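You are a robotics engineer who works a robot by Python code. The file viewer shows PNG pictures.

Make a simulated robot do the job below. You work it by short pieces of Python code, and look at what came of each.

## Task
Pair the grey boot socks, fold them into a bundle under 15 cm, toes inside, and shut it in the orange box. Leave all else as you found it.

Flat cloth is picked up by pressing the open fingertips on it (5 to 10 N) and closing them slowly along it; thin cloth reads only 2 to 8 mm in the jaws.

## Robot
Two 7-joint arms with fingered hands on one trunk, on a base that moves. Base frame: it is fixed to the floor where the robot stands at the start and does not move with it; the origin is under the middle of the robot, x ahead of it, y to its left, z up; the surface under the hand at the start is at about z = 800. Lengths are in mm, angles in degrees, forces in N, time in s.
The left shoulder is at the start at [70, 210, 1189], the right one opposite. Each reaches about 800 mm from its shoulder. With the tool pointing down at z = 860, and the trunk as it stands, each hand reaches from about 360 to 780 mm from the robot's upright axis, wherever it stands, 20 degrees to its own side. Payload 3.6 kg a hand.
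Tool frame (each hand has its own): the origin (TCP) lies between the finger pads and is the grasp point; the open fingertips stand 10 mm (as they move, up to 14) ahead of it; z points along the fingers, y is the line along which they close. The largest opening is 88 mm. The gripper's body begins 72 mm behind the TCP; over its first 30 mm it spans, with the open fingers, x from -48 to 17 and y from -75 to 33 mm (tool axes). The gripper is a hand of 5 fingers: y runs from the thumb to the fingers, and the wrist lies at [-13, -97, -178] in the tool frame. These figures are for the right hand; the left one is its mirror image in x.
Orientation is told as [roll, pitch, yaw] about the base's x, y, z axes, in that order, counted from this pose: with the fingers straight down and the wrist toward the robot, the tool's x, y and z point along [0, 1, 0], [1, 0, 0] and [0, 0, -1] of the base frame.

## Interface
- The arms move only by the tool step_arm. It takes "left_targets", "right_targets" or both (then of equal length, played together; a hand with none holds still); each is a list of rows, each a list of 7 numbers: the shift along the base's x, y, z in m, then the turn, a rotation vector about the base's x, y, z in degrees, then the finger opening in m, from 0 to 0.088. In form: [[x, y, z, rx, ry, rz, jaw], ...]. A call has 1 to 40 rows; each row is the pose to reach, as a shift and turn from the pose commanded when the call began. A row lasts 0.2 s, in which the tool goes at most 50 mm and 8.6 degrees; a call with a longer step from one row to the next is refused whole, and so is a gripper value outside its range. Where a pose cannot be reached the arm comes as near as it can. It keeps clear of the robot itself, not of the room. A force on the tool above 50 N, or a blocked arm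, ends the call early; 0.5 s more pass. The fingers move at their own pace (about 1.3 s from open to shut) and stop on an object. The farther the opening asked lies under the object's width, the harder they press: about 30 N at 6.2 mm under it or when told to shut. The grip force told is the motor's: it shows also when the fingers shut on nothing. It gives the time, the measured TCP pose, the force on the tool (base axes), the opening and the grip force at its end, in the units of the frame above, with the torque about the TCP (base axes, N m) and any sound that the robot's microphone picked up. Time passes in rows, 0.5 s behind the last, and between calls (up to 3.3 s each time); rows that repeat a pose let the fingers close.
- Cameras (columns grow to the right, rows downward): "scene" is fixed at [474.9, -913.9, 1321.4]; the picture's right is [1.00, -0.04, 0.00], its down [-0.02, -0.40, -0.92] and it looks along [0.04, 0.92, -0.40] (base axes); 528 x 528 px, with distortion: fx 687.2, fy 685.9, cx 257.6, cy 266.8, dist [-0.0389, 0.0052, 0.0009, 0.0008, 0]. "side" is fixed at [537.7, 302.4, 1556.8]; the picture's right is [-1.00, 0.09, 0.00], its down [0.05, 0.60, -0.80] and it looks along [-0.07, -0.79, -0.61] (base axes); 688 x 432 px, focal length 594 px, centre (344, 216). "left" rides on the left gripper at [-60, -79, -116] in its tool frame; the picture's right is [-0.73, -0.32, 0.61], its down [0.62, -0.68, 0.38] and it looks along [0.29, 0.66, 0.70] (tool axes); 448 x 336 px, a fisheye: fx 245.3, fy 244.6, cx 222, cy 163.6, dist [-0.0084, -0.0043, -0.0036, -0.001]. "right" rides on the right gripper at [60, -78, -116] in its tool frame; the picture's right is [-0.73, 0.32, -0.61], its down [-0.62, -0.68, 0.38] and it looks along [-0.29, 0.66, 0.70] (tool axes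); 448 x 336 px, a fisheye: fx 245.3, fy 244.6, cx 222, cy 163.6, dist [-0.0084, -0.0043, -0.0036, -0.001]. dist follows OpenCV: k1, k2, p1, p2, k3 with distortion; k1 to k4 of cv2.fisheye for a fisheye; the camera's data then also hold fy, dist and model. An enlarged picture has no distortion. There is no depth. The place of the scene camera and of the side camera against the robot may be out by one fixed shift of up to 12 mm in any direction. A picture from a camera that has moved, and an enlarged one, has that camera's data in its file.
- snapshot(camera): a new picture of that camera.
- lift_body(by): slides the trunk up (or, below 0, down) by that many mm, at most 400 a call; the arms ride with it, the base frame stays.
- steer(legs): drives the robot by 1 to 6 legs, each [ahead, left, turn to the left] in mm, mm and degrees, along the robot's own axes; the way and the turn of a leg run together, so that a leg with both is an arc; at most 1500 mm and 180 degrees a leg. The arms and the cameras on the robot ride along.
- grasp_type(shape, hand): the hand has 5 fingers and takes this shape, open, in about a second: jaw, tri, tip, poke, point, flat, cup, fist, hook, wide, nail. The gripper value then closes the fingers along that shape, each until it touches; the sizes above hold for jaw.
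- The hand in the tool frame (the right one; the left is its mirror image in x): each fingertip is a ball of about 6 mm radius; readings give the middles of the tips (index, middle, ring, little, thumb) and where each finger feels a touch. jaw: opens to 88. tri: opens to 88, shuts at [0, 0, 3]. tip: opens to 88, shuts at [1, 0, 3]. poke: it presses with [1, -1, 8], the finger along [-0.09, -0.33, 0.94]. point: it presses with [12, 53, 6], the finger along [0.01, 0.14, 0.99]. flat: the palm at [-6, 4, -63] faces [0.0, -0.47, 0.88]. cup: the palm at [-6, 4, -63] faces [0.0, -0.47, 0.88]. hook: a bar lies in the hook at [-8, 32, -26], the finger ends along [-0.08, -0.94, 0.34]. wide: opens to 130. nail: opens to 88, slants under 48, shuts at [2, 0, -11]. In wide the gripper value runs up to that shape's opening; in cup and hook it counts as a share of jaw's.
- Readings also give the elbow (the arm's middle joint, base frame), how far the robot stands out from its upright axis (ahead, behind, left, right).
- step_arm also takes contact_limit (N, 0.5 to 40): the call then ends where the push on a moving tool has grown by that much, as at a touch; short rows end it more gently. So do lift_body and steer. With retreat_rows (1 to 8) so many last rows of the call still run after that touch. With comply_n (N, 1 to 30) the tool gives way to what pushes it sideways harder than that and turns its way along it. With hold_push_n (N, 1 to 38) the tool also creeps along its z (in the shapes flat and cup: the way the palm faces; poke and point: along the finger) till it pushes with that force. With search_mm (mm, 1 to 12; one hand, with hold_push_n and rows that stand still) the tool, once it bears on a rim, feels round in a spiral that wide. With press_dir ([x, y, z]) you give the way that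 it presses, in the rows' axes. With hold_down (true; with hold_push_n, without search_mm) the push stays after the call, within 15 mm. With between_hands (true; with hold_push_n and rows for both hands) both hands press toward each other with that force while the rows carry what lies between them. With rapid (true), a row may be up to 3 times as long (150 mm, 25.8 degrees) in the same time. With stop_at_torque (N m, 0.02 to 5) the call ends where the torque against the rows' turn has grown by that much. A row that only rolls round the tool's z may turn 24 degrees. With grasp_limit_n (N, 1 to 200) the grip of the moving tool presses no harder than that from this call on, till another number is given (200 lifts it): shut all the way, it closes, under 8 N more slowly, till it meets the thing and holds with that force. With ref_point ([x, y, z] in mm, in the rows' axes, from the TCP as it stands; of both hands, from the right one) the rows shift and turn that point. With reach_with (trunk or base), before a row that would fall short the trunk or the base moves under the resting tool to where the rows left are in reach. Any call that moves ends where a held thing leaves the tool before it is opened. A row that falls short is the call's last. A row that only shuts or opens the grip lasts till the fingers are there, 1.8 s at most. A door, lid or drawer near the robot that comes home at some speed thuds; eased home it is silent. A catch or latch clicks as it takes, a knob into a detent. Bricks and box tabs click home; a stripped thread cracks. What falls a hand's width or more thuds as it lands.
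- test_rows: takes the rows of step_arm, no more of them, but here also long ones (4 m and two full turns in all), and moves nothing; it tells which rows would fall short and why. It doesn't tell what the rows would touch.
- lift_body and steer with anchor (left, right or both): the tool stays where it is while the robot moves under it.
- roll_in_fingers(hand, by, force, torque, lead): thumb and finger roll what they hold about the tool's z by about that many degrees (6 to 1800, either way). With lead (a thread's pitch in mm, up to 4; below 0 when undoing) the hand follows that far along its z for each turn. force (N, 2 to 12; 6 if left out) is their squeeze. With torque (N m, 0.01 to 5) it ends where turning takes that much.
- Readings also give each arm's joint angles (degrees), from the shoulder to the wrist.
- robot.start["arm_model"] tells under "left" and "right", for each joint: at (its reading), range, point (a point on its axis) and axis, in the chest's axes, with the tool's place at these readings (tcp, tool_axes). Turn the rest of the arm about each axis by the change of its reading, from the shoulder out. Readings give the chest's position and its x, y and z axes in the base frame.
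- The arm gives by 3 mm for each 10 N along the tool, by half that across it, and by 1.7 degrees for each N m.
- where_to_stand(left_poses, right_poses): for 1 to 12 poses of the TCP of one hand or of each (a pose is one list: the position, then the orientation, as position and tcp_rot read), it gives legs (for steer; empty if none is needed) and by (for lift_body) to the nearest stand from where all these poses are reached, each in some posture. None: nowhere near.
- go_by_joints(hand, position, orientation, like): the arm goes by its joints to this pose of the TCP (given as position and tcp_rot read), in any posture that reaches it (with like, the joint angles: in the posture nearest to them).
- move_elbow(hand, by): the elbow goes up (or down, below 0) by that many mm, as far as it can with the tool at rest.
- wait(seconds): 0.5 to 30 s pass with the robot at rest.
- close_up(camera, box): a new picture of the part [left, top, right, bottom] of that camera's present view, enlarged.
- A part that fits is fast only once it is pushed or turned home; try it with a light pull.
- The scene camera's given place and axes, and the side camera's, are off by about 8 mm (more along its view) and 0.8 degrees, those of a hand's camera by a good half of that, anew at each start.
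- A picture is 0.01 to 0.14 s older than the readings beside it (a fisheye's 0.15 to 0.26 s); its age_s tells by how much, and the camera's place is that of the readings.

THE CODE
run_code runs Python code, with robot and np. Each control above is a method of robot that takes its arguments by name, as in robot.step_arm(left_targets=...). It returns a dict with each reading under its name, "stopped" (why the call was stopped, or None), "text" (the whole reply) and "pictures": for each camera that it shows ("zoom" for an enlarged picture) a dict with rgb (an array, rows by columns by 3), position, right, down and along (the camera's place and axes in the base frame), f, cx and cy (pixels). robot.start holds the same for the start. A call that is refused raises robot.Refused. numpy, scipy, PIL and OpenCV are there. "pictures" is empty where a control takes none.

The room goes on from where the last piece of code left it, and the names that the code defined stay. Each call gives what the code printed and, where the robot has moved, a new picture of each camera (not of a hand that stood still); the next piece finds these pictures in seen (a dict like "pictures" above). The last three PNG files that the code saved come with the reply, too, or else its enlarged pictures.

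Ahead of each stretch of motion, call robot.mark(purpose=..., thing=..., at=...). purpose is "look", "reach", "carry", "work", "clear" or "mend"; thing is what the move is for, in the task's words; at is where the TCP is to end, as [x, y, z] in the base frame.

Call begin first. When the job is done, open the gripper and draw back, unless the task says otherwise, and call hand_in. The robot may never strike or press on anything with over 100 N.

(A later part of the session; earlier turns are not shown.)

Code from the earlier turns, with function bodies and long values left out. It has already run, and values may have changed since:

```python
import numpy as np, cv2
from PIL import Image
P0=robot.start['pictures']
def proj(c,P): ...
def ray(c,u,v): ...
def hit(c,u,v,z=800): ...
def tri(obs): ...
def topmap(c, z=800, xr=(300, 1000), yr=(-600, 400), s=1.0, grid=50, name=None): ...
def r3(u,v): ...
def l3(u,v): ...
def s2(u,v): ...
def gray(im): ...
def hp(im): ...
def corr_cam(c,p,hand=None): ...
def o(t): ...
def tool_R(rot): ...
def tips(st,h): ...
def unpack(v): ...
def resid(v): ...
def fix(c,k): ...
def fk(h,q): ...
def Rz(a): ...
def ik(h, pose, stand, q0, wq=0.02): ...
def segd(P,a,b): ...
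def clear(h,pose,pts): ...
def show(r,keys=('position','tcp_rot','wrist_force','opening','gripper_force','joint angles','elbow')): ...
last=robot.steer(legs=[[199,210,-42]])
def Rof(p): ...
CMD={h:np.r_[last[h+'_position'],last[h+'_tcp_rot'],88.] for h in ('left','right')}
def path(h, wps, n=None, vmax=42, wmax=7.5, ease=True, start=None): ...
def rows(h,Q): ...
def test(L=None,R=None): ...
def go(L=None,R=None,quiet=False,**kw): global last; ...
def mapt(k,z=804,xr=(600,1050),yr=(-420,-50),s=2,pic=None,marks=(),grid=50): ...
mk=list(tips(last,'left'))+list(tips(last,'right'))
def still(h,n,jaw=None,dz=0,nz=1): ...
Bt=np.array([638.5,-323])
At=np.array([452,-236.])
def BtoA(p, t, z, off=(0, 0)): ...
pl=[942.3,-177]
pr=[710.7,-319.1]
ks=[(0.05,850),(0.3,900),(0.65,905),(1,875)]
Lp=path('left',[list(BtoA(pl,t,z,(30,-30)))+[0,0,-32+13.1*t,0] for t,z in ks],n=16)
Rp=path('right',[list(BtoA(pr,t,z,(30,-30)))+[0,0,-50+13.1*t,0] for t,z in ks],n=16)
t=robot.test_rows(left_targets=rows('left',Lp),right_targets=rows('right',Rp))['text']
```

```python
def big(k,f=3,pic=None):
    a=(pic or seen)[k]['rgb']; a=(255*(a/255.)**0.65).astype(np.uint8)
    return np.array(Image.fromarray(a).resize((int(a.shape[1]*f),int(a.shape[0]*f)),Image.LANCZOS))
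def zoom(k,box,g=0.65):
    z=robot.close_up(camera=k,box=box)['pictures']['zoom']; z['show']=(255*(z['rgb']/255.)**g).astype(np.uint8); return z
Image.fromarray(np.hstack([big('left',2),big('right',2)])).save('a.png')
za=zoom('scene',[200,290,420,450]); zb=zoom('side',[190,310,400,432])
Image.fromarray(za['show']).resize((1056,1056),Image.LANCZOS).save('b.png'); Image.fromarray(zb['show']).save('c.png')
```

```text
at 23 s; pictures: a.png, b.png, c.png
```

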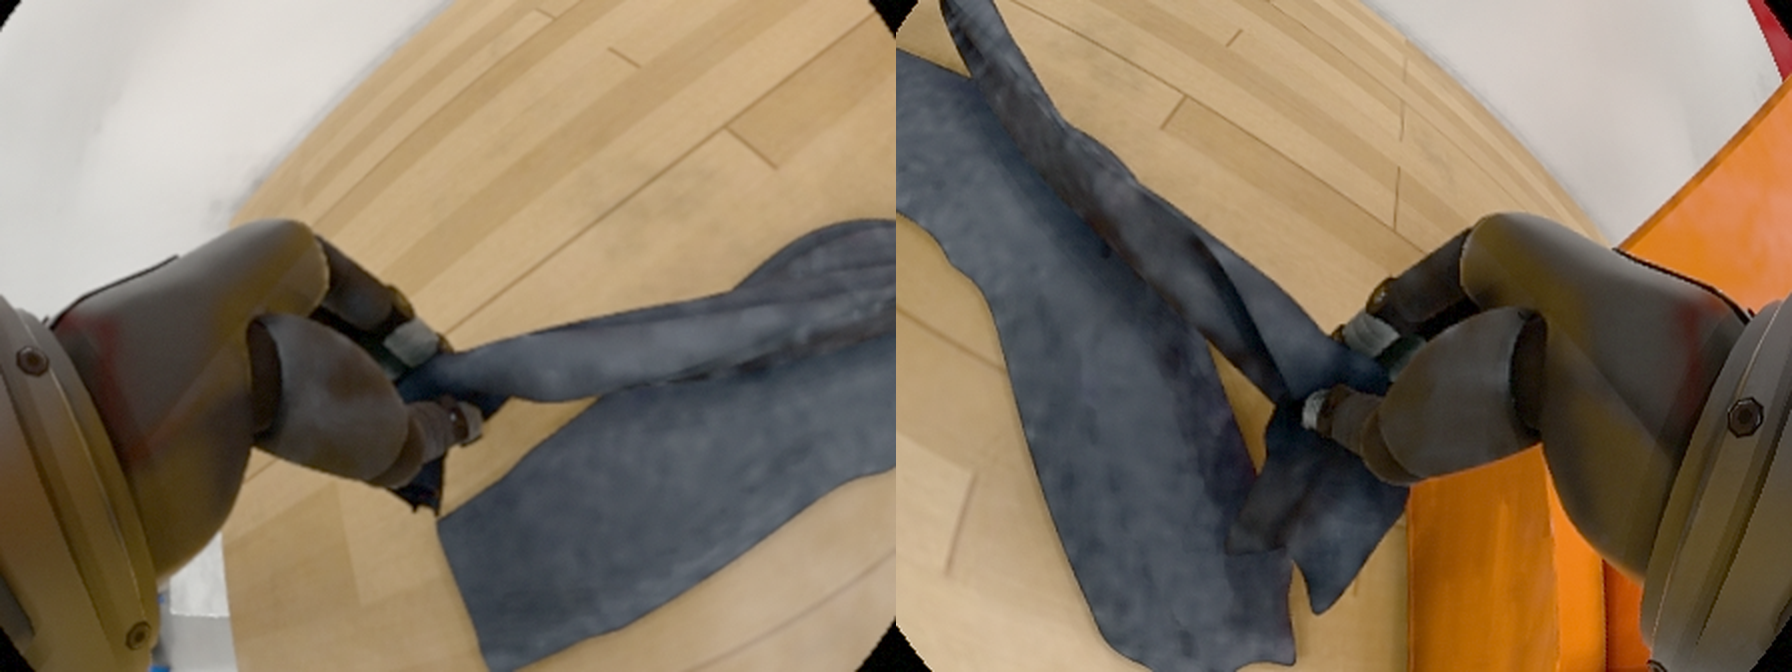

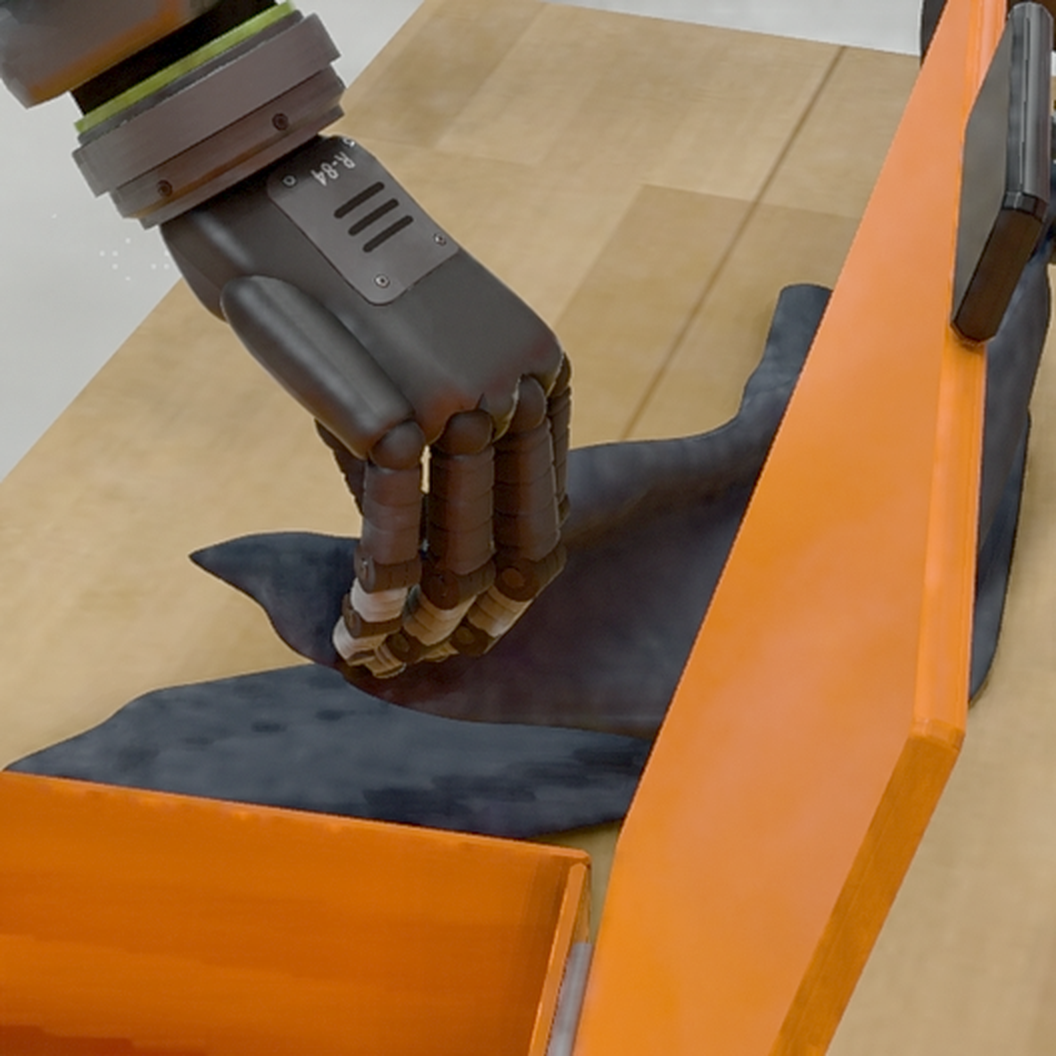

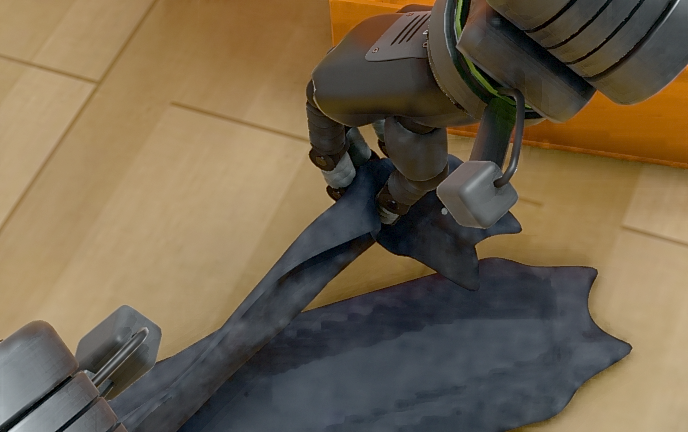

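```python
xr=(380,1050); yr=(-450,120)
m0=topmap(fix(P0['right'],'right'),z=803,xr=xr,yr=yr,s=1,grid=0).astype(int)
mask=((m0[...,2]>m0[...,0])&(m0.sum(2)>40)&(m0.sum(2)<330)).astype(np.uint8)
cs,_=cv2.findContours(mask,cv2.RETR_EXTERNAL,cv2.CHAIN_APPROX_NONE)
cs=sorted(cs,key=cv2.contourArea)[::-1][:2]
outs=[np.c_[xr[1]-c[:,0,1],yr[1]-c[:,0,0]].astype(float) for c in cs]
OA=min(outs,key=lambda o:o[:,0].mean()); print([ (o.mean(0).round(),cv2.contourArea(c)) for o,c in zip(outs,cs)])
def overlay(im,c,pts,f,col=(255,0,0),z=803):
    P=np.c_[pts,np.full(len(pts),z)] if pts.shape[1]==2 else pts
    for u,v in proj(c,P):
        if abs(u)<5000: cv2.circle(im,(int((u+.5)*f),int((v+.5)*f)),1,col,-1)
    return im
Image.fromarray(np.hstack([overlay(big(k,2),fix(seen[k],k),OA[::4],2) for k in ('left','right')])).save('a.png')
Image.fromarray(overlay(cv2.resize(za['show'],None,fx=2,fy=2),fix(za,'scene'),OA[::3],2)).save('b.png')
```

```text
[(array([ 627., -141.]), 31791.0), (array([ 826., -273.]), 30356.5)]
at 23 s; pictures: a.png, b.png
```

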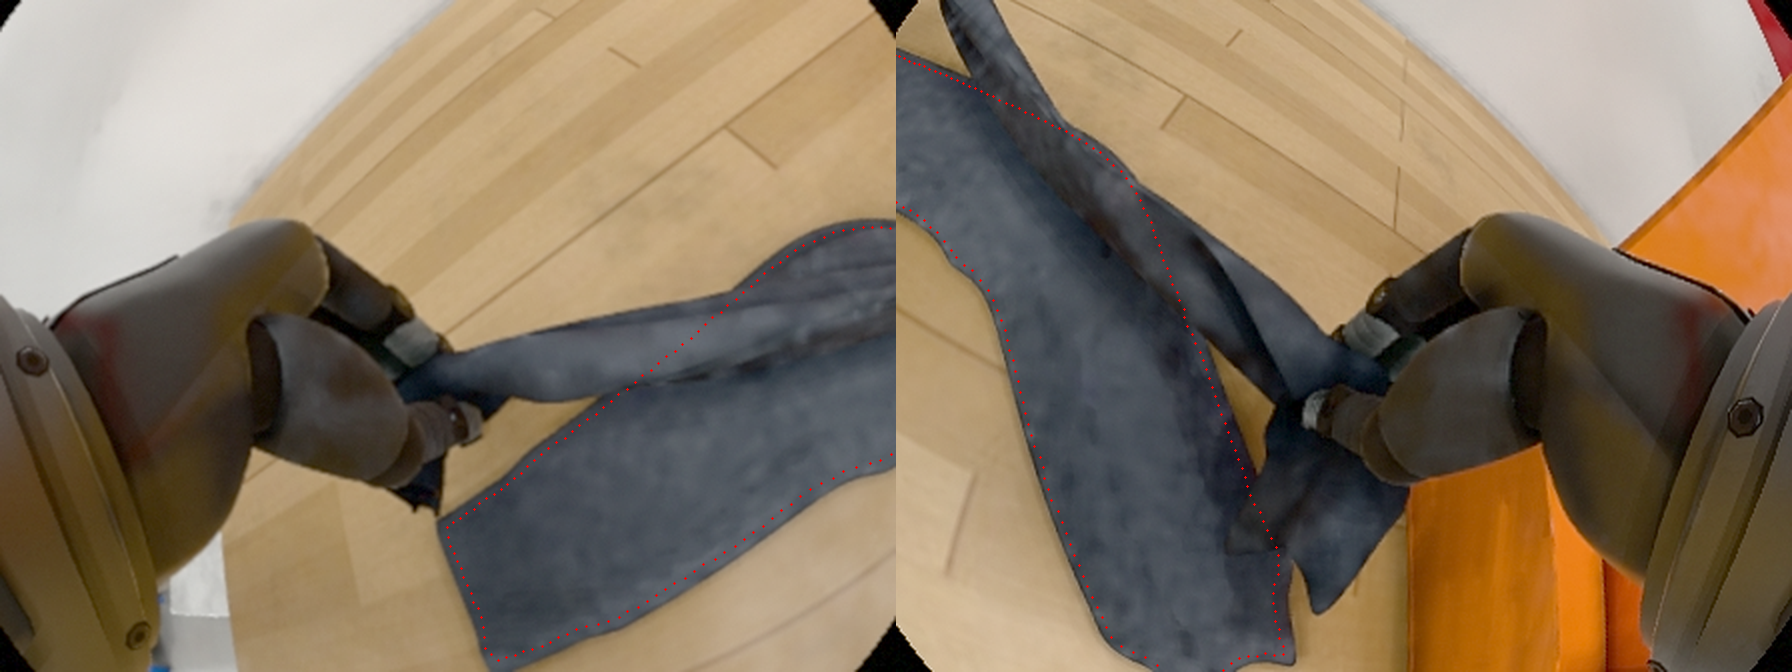

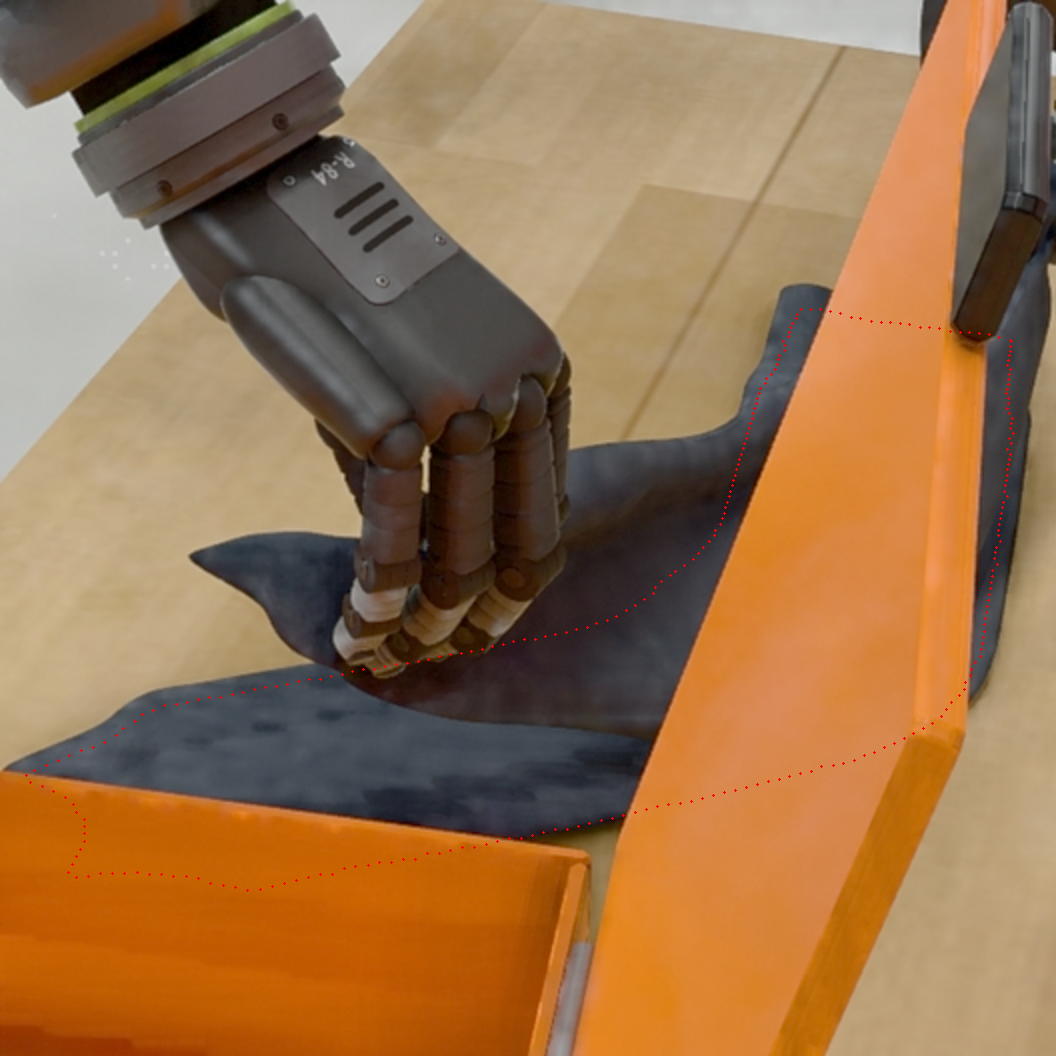

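```python
ks=[((28,-28),850),((14,-14),827),((0,0),815)]
Lp=path('left',[list(BtoA(pl,1,z,o_))+[0,0,-18.9,0] for o_,z in ks],n=9)
Rp=path('right',[list(BtoA(pr,1,z,o_))+[0,0,-36.9,0] for o_,z in ks],n=9)
t=robot.test_rows(left_targets=rows('left',Lp),right_targets=rows('right',Rp))['text']; print(t)
if t.startswith('every row'):
    go(Lp,Rp)
    Image.fromarray(np.hstack([overlay(big(k,2,{k:robot.snapshot(camera=k)['pictures'][k]}),fix(last['pictures'][k],k),OA[::4],2) for k in ('left','right')])).save('a.png')
```

```text
every row is in reach
left fingertips at the last pose, as now bent (base frame): [[723.0, -31.0, 808.0], [726.0, -20.0, 809.0], [727.0, -4.0, 812.0], [732.0, 8.0, 822.0], [712.0, -24.0, 811.0]]
right fingertips at the last pose, as now bent (base frame): [[534.0, -217.0, 808.0], [522.0, -225.0, 809.0], [510.0, -235.0, 812.0], [503.0, -246.0, 822.0], [522.0, -213.0, 812.0]]
t 25.7 stopped None
  left {'position': [715.1, -24.7, 813.8], 'tcp_rot': [-0.2, 0.1, -19.3], 'wrist_force': [0.1, -1.1, 4.7], 'opening': 2.6, 'gripper_force': 29.7, 'joint angles': [84.0, 46.2, -125.0, 122.5, 26.1, -76.2, 121.7], 'elbow': [754.2, 232.5, 1146.5]}
  right {'position': [521.0, -216.2, 813.6], 'tcp_rot': [0.1, -0.4, -37.1], 'wrist_force': [0.4, -1.3, 4.4], 'opening': 2.1, 'gripper_force': 30.0, 'joint angles': [80.4, 32.4, -121.4, 122.0, 21.9, -72.4, 108.7], 'elbow': [270.5, -366.3, 1127.5]}
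Traceback (most recent call last):
  File "code20", line 8, in <module>
    Image.fromarray(np.hstack([overlay(big(k,2,{k:robot.snapshot(camera=k)['pictures'][k]}),fix(last['pictures'][k],k),OA[::4],2) for k in ('left','right')])).save('a.png')
                                                                                                ~~~~~~~~~~~~~~~~^^^
KeyError: 'left'
at 26 s; pictures: scene, right, left, side
```

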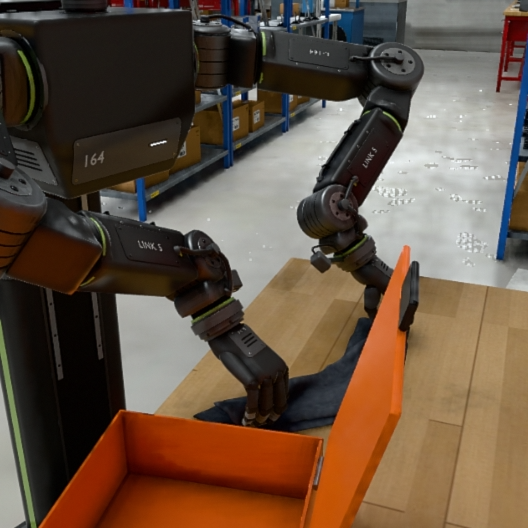

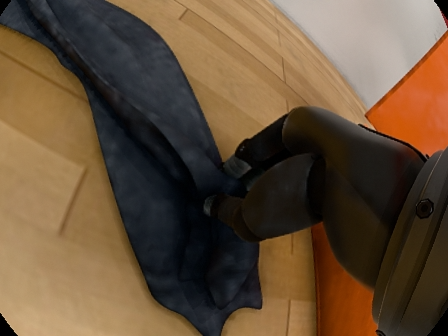

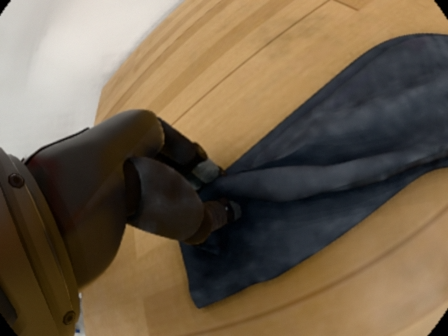

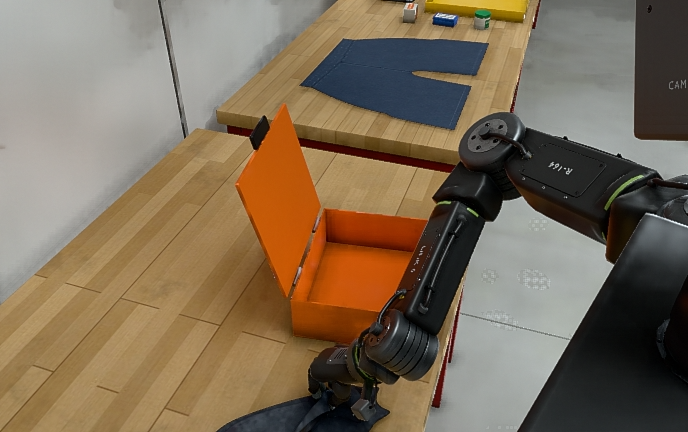

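```python
robot.mark(purpose='work',thing='spread the upper sock flat on the lower one',at=[715,-25,815])
go(still('left',9,jaw=60),still('right',9,jaw=60))
def snap(*ks): return {k:robot.snapshot(camera=k)['pictures'][k] for k in ks}
pp=snap('left','right')
Image.fromarray(np.hstack([overlay(big(k,2,pp),fix(pp[k],k),OA[::4],2) for k in ('left','right')])).save('a.png')
```

```text
t 31.0 stopped None
  left {'position': [714.7, -24.7, 814.1], 'tcp_rot': [-0.1, 0.2, -19.3], 'wrist_force': [-0.4, 0.8, -1.3], 'opening': 57.3, 'gripper_force': 0.0, 'joint angles': [84.0, 46.2, -124.9, 122.6, 26.3, -76.3, 121.6], 'elbow': [754.2, 232.5, 1146.5]}
  right {'position': [520.6, -216.5, 814.2], 'tcp_rot': [0.1, -0.3, -37.1], 'wrist_force': [0.2, 0.7, 0.1], 'opening': 61.0, 'gripper_force': 0.1, 'joint angles': [80.5, 32.6, -121.3, 122.2, 22.2, -72.4, 108.5], 'elbow': [269.6, -365.4, 1131.1]}
   left_mean force [-0.04, -0.03, 0.4]
   right_mean force [0.13, 0.0, 0.68]
at 31 s; pictures: scene, right, left, side, a.png
```

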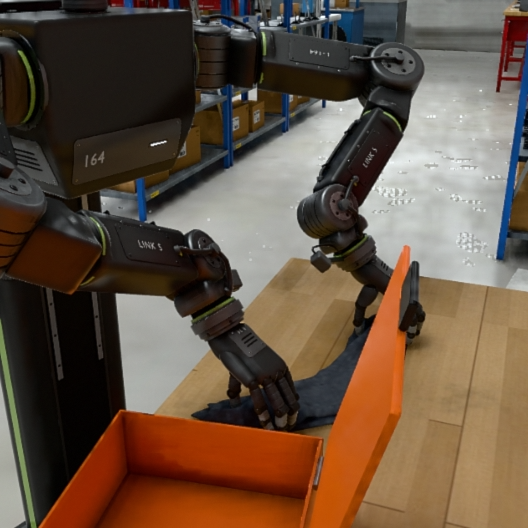

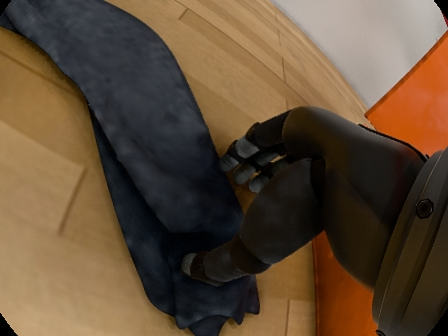

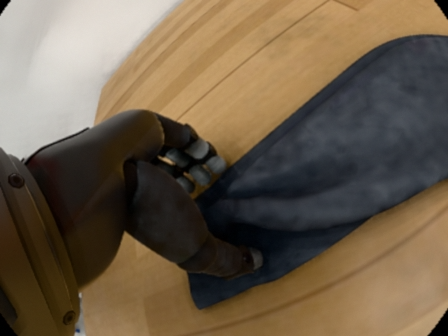

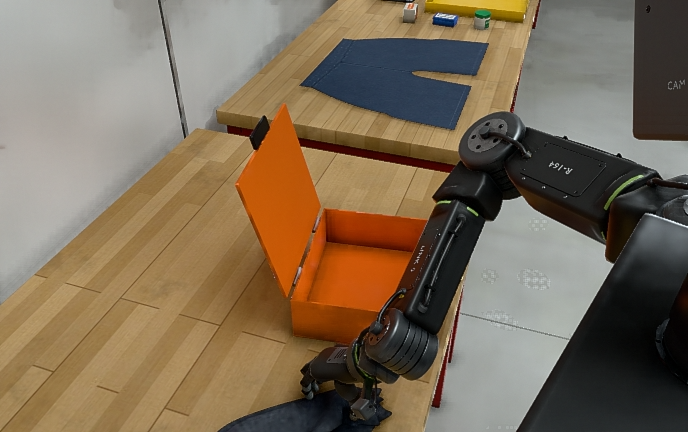

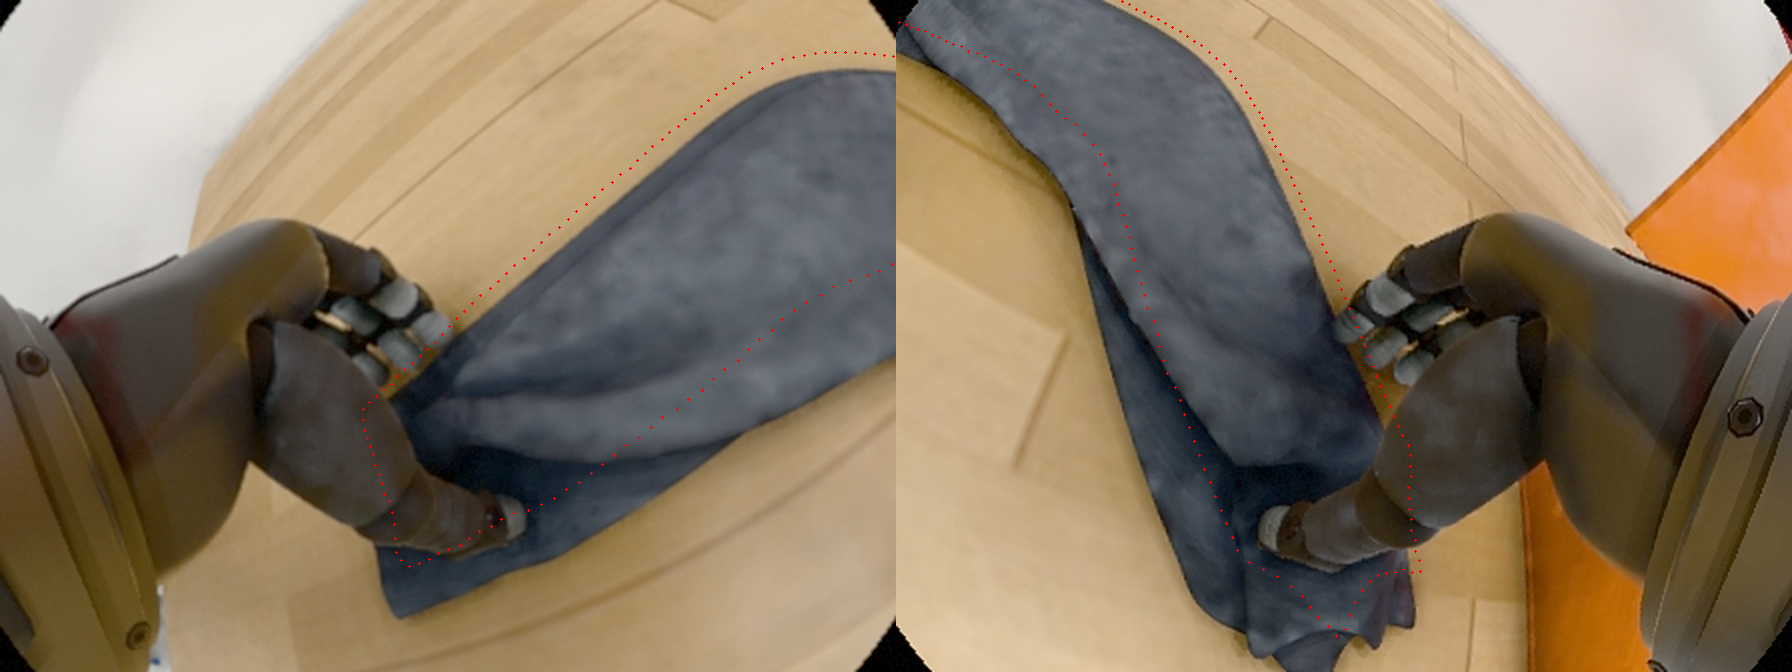

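```python
z1=zoom('left',[150,150,330,330],0.5); z2=zoom('right',[110,170,280,336],0.5); z3_=zoom('scene',[170,290,420,450],0.5)
Image.fromarray(np.hstack([cv2.resize(z['show'],(800,800),interpolation=cv2.INTER_CUBIC) for z in (z1,z2)])).save('a.png')
Image.fromarray(cv2.resize(z3_['show'],None,fx=2,fy=2,interpolation=cv2.INTER_CUBIC)).save('b.png')
def gam(a,g=0.6): return (255*(a/255.)**g).astype(np.uint8)
Image.fromarray(gam(np.hstack([mapt(k,xr=(400,800),yr=(-300,100),marks=list(tips(last,'left'))+list(tips(last,'right'))) for k in('left','right')]))).save('m.png')
```

```text
at 31 s; pictures: a.png, b.png, m.png
```

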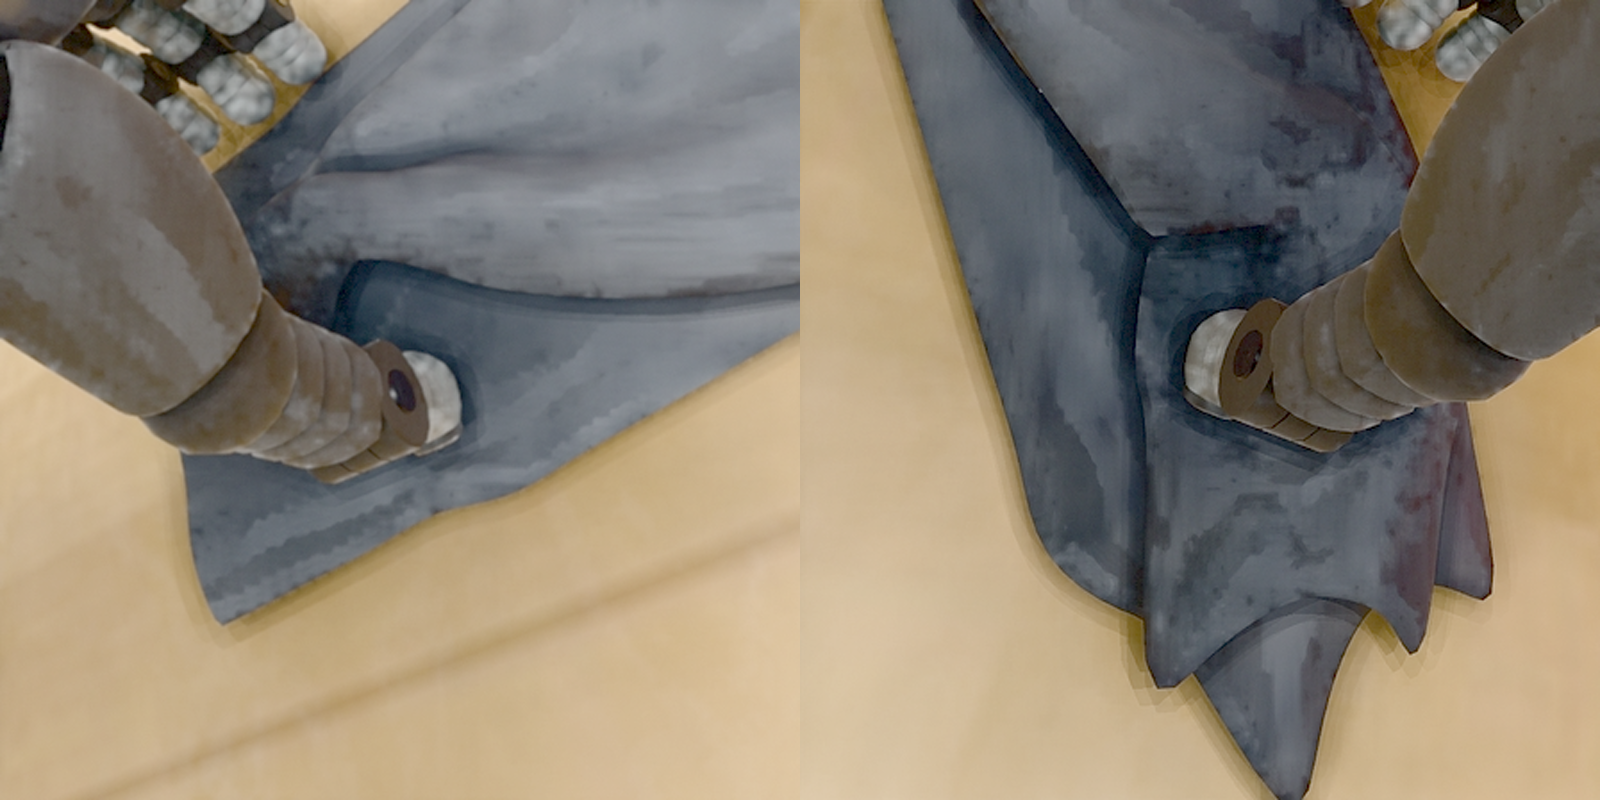

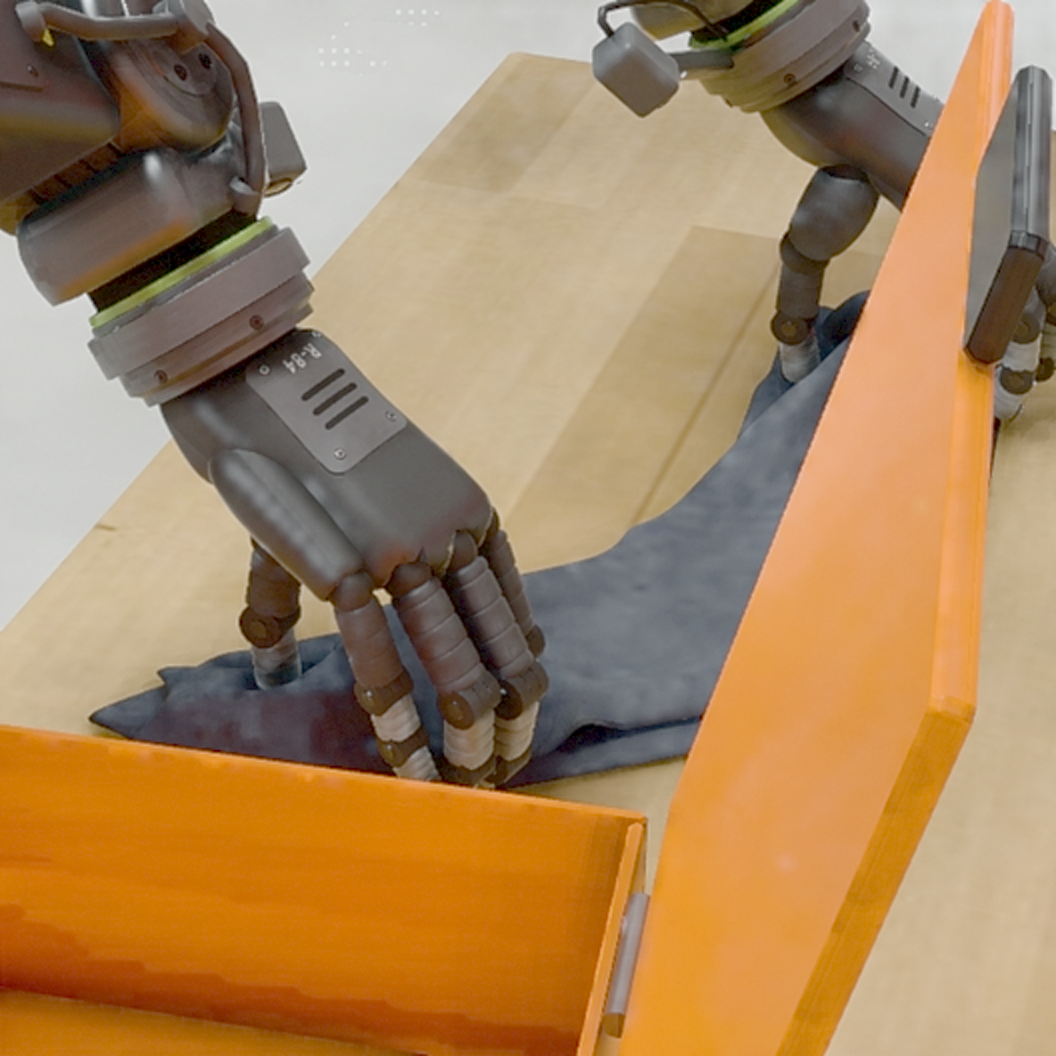

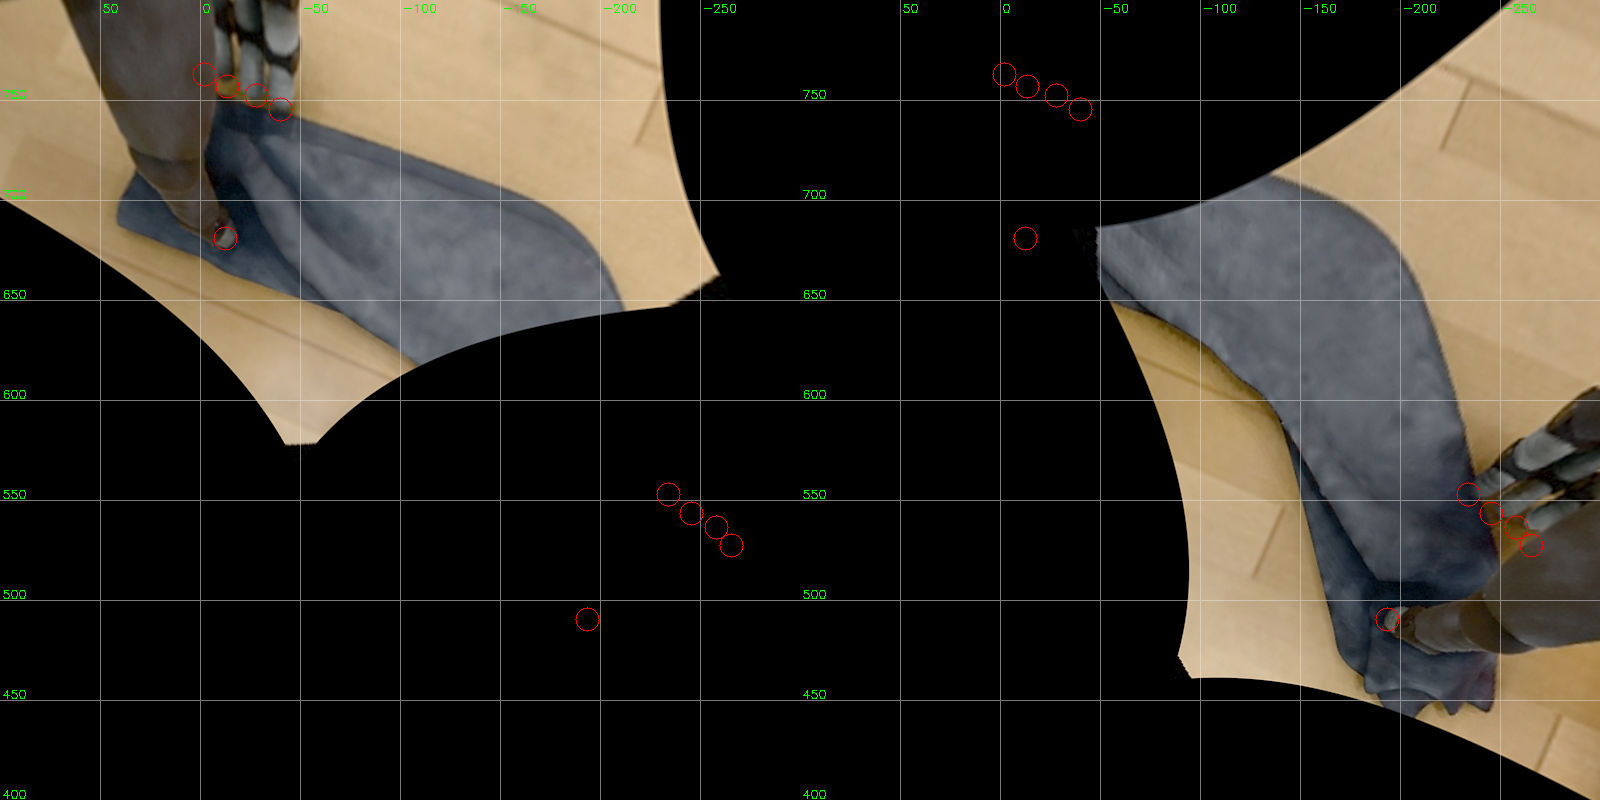

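```python
Lp=path('left',[[715,-23,845,0,0,-24,60],[728,15,900,0,0,-65,60],[735,35,910,0,0,-105,60]],n=16)
Rp=path('right',[[519,-216,845,0,0,-34,60],[480,-214,885,0,0,-10,56],[452,-214,880,0,0,14,52]],n=16)
t=robot.test_rows(left_targets=rows('left',Lp),right_targets=rows('right',Rp))['text']; print(t)
if t.startswith('every row'):
    robot.mark(purpose='reach',thing='toes and cuffs of the paired socks',at=[452,-214,880])
    go(Lp,Rp)
    pp=snap('left','right')
    Image.fromarray(gam(np.hstack([mapt(k,xr=(400,800),yr=(-300,100),pic=pp) for k in('left','right')]))).save('m.png')
    Image.fromarray(np.hstack([big(k,2,pp) for k in ('left','right')])).save('a.png')
```

```text
every row is in reach
left fingertips at the last pose, as now bent (base frame): [[722.0, 3.0, 904.0], [735.0, -1.0, 904.0], [748.0, -5.0, 907.0], [760.0, -10.0, 918.0], [745.0, 70.0, 905.0]]
right fingertips at the last pose, as now bent (base frame): [[486.0, -200.0, 873.0], [490.0, -214.0, 875.0], [494.0, -227.0, 878.0], [495.0, -239.0, 888.0], [417.0, -224.0, 875.0]]
t 34.9 stopped None
  left {'position': [734.9, 36.2, 906.3], 'tcp_rot': [-0.3, -0.2, -105.2], 'wrist_force': [0.0, 0.5, -0.1], 'opening': 57.5, 'gripper_force': 0.1, 'joint angles': [101.7, 78.2, -123.1, 118.5, 104.2, -37.0, -36.6], 'elbow': [710.7, 392.4, 1190.6]}
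  right {'position': [452.0, -213.5, 877.6], 'tcp_rot': [-0.2, 0.0, 13.8], 'wrist_force': [0.0, -0.9, 1.0], 'opening': 53.8, 'gripper_force': 0.0, 'joint angles': [95.2, 58.2, -126.8, 134.5, 40.8, -34.1, 43.0], 'elbow': [137.9, -388.8, 1186.2]}
at 35 s; pictures: scene, right, left, side, m.png, a.png
```

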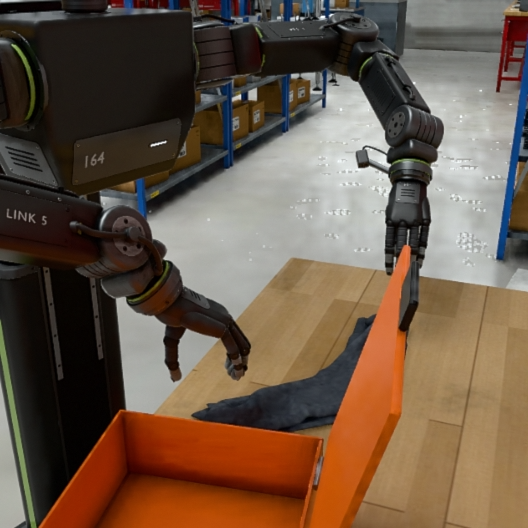

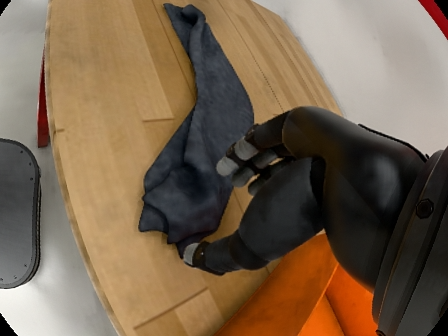

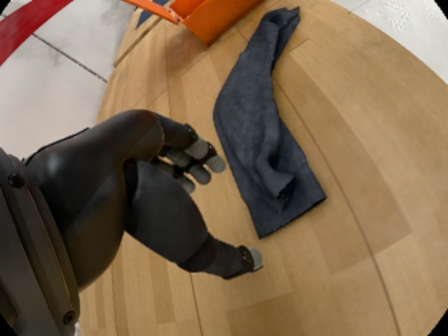

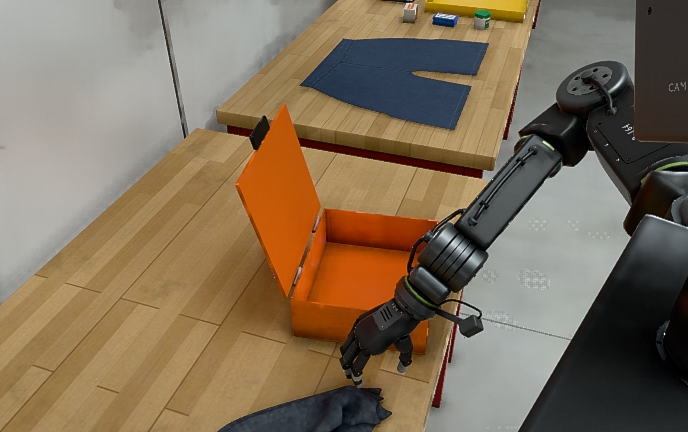

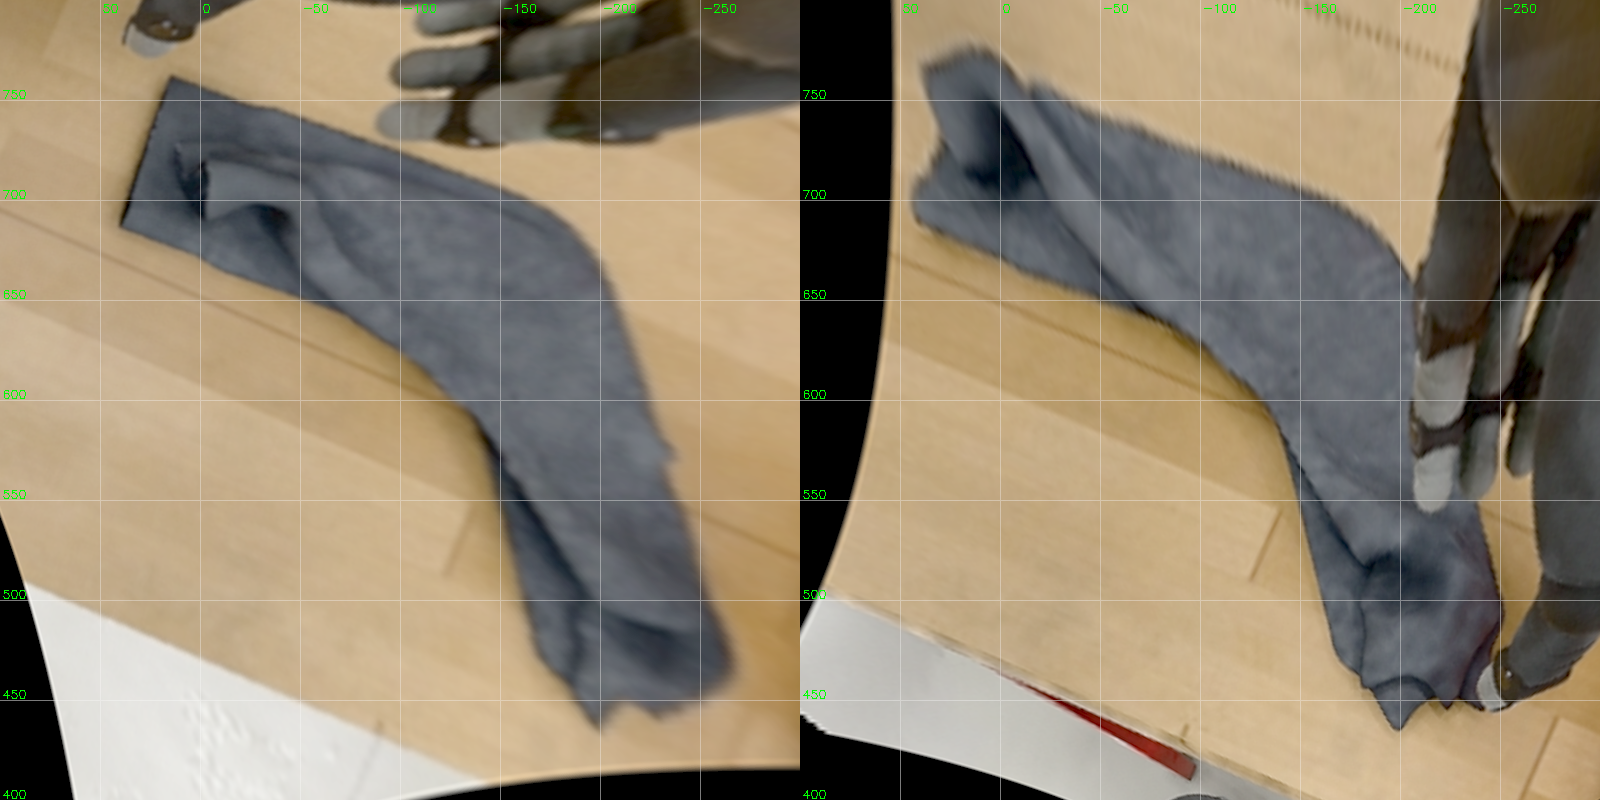

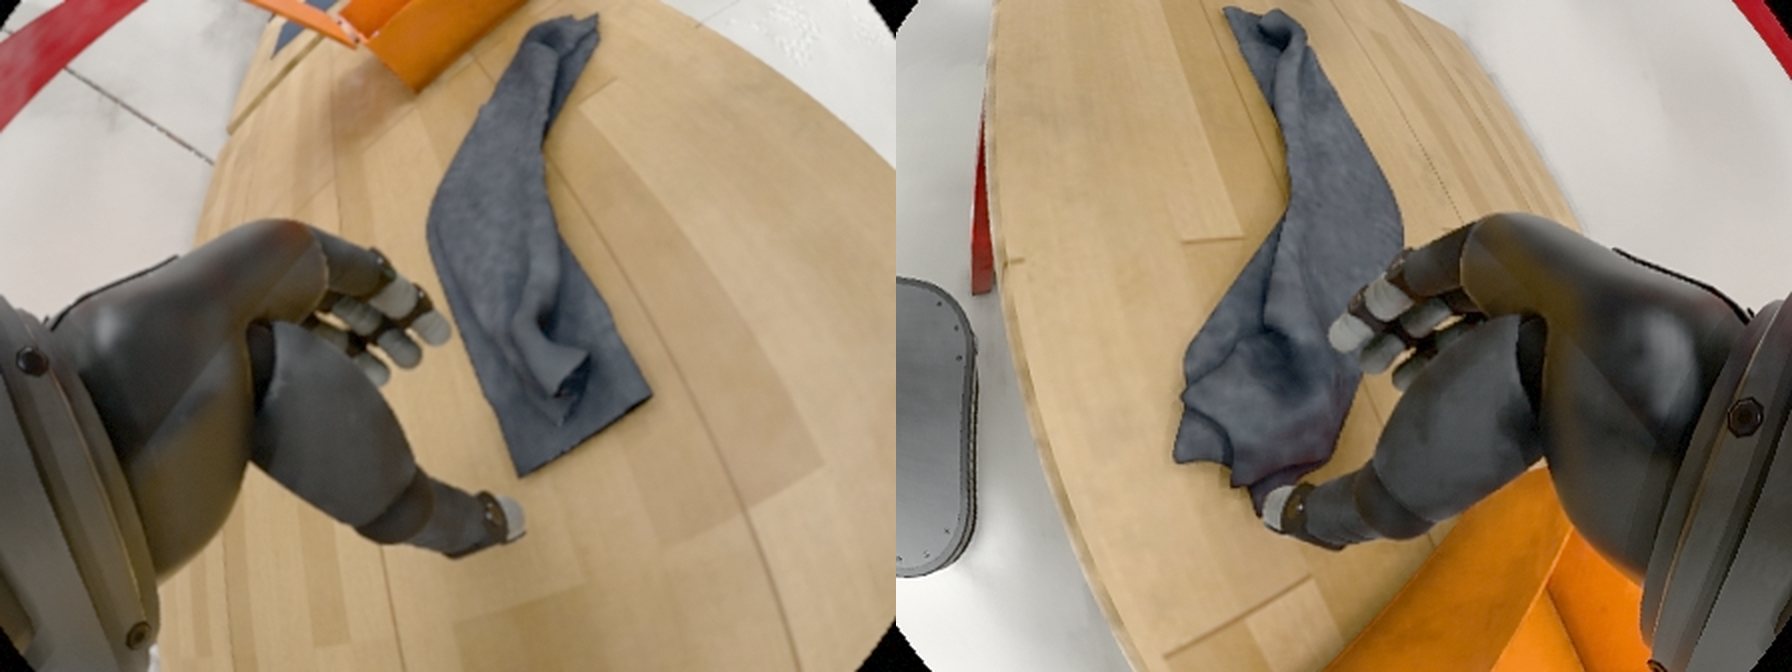

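```python
P2=dict(seen)
z1=zoom('left',[215,110,345,250],0.55); z2=zoom('right',[125,140,255,270],0.55); z4=zoom('right',[150,0,250,100],0.55); z3_=zoom('scene',[180,300,400,450],0.55); z5=zoom('side',[200,350,410,432],0.55)
Image.fromarray(np.hstack([cv2.resize(z['show'],(600,600),interpolation=cv2.INTER_CUBIC) for z in (z1,z2,z4)])).save('a.png')
Image.fromarray(cv2.resize(z3_['show'],None,fx=2,fy=2,interpolation=cv2.INTER_CUBIC)).save('b.png')
Image.fromarray(z5['show']).save('c.png')
```

```text
at 35 s; pictures: a.png, b.png, c.png
```

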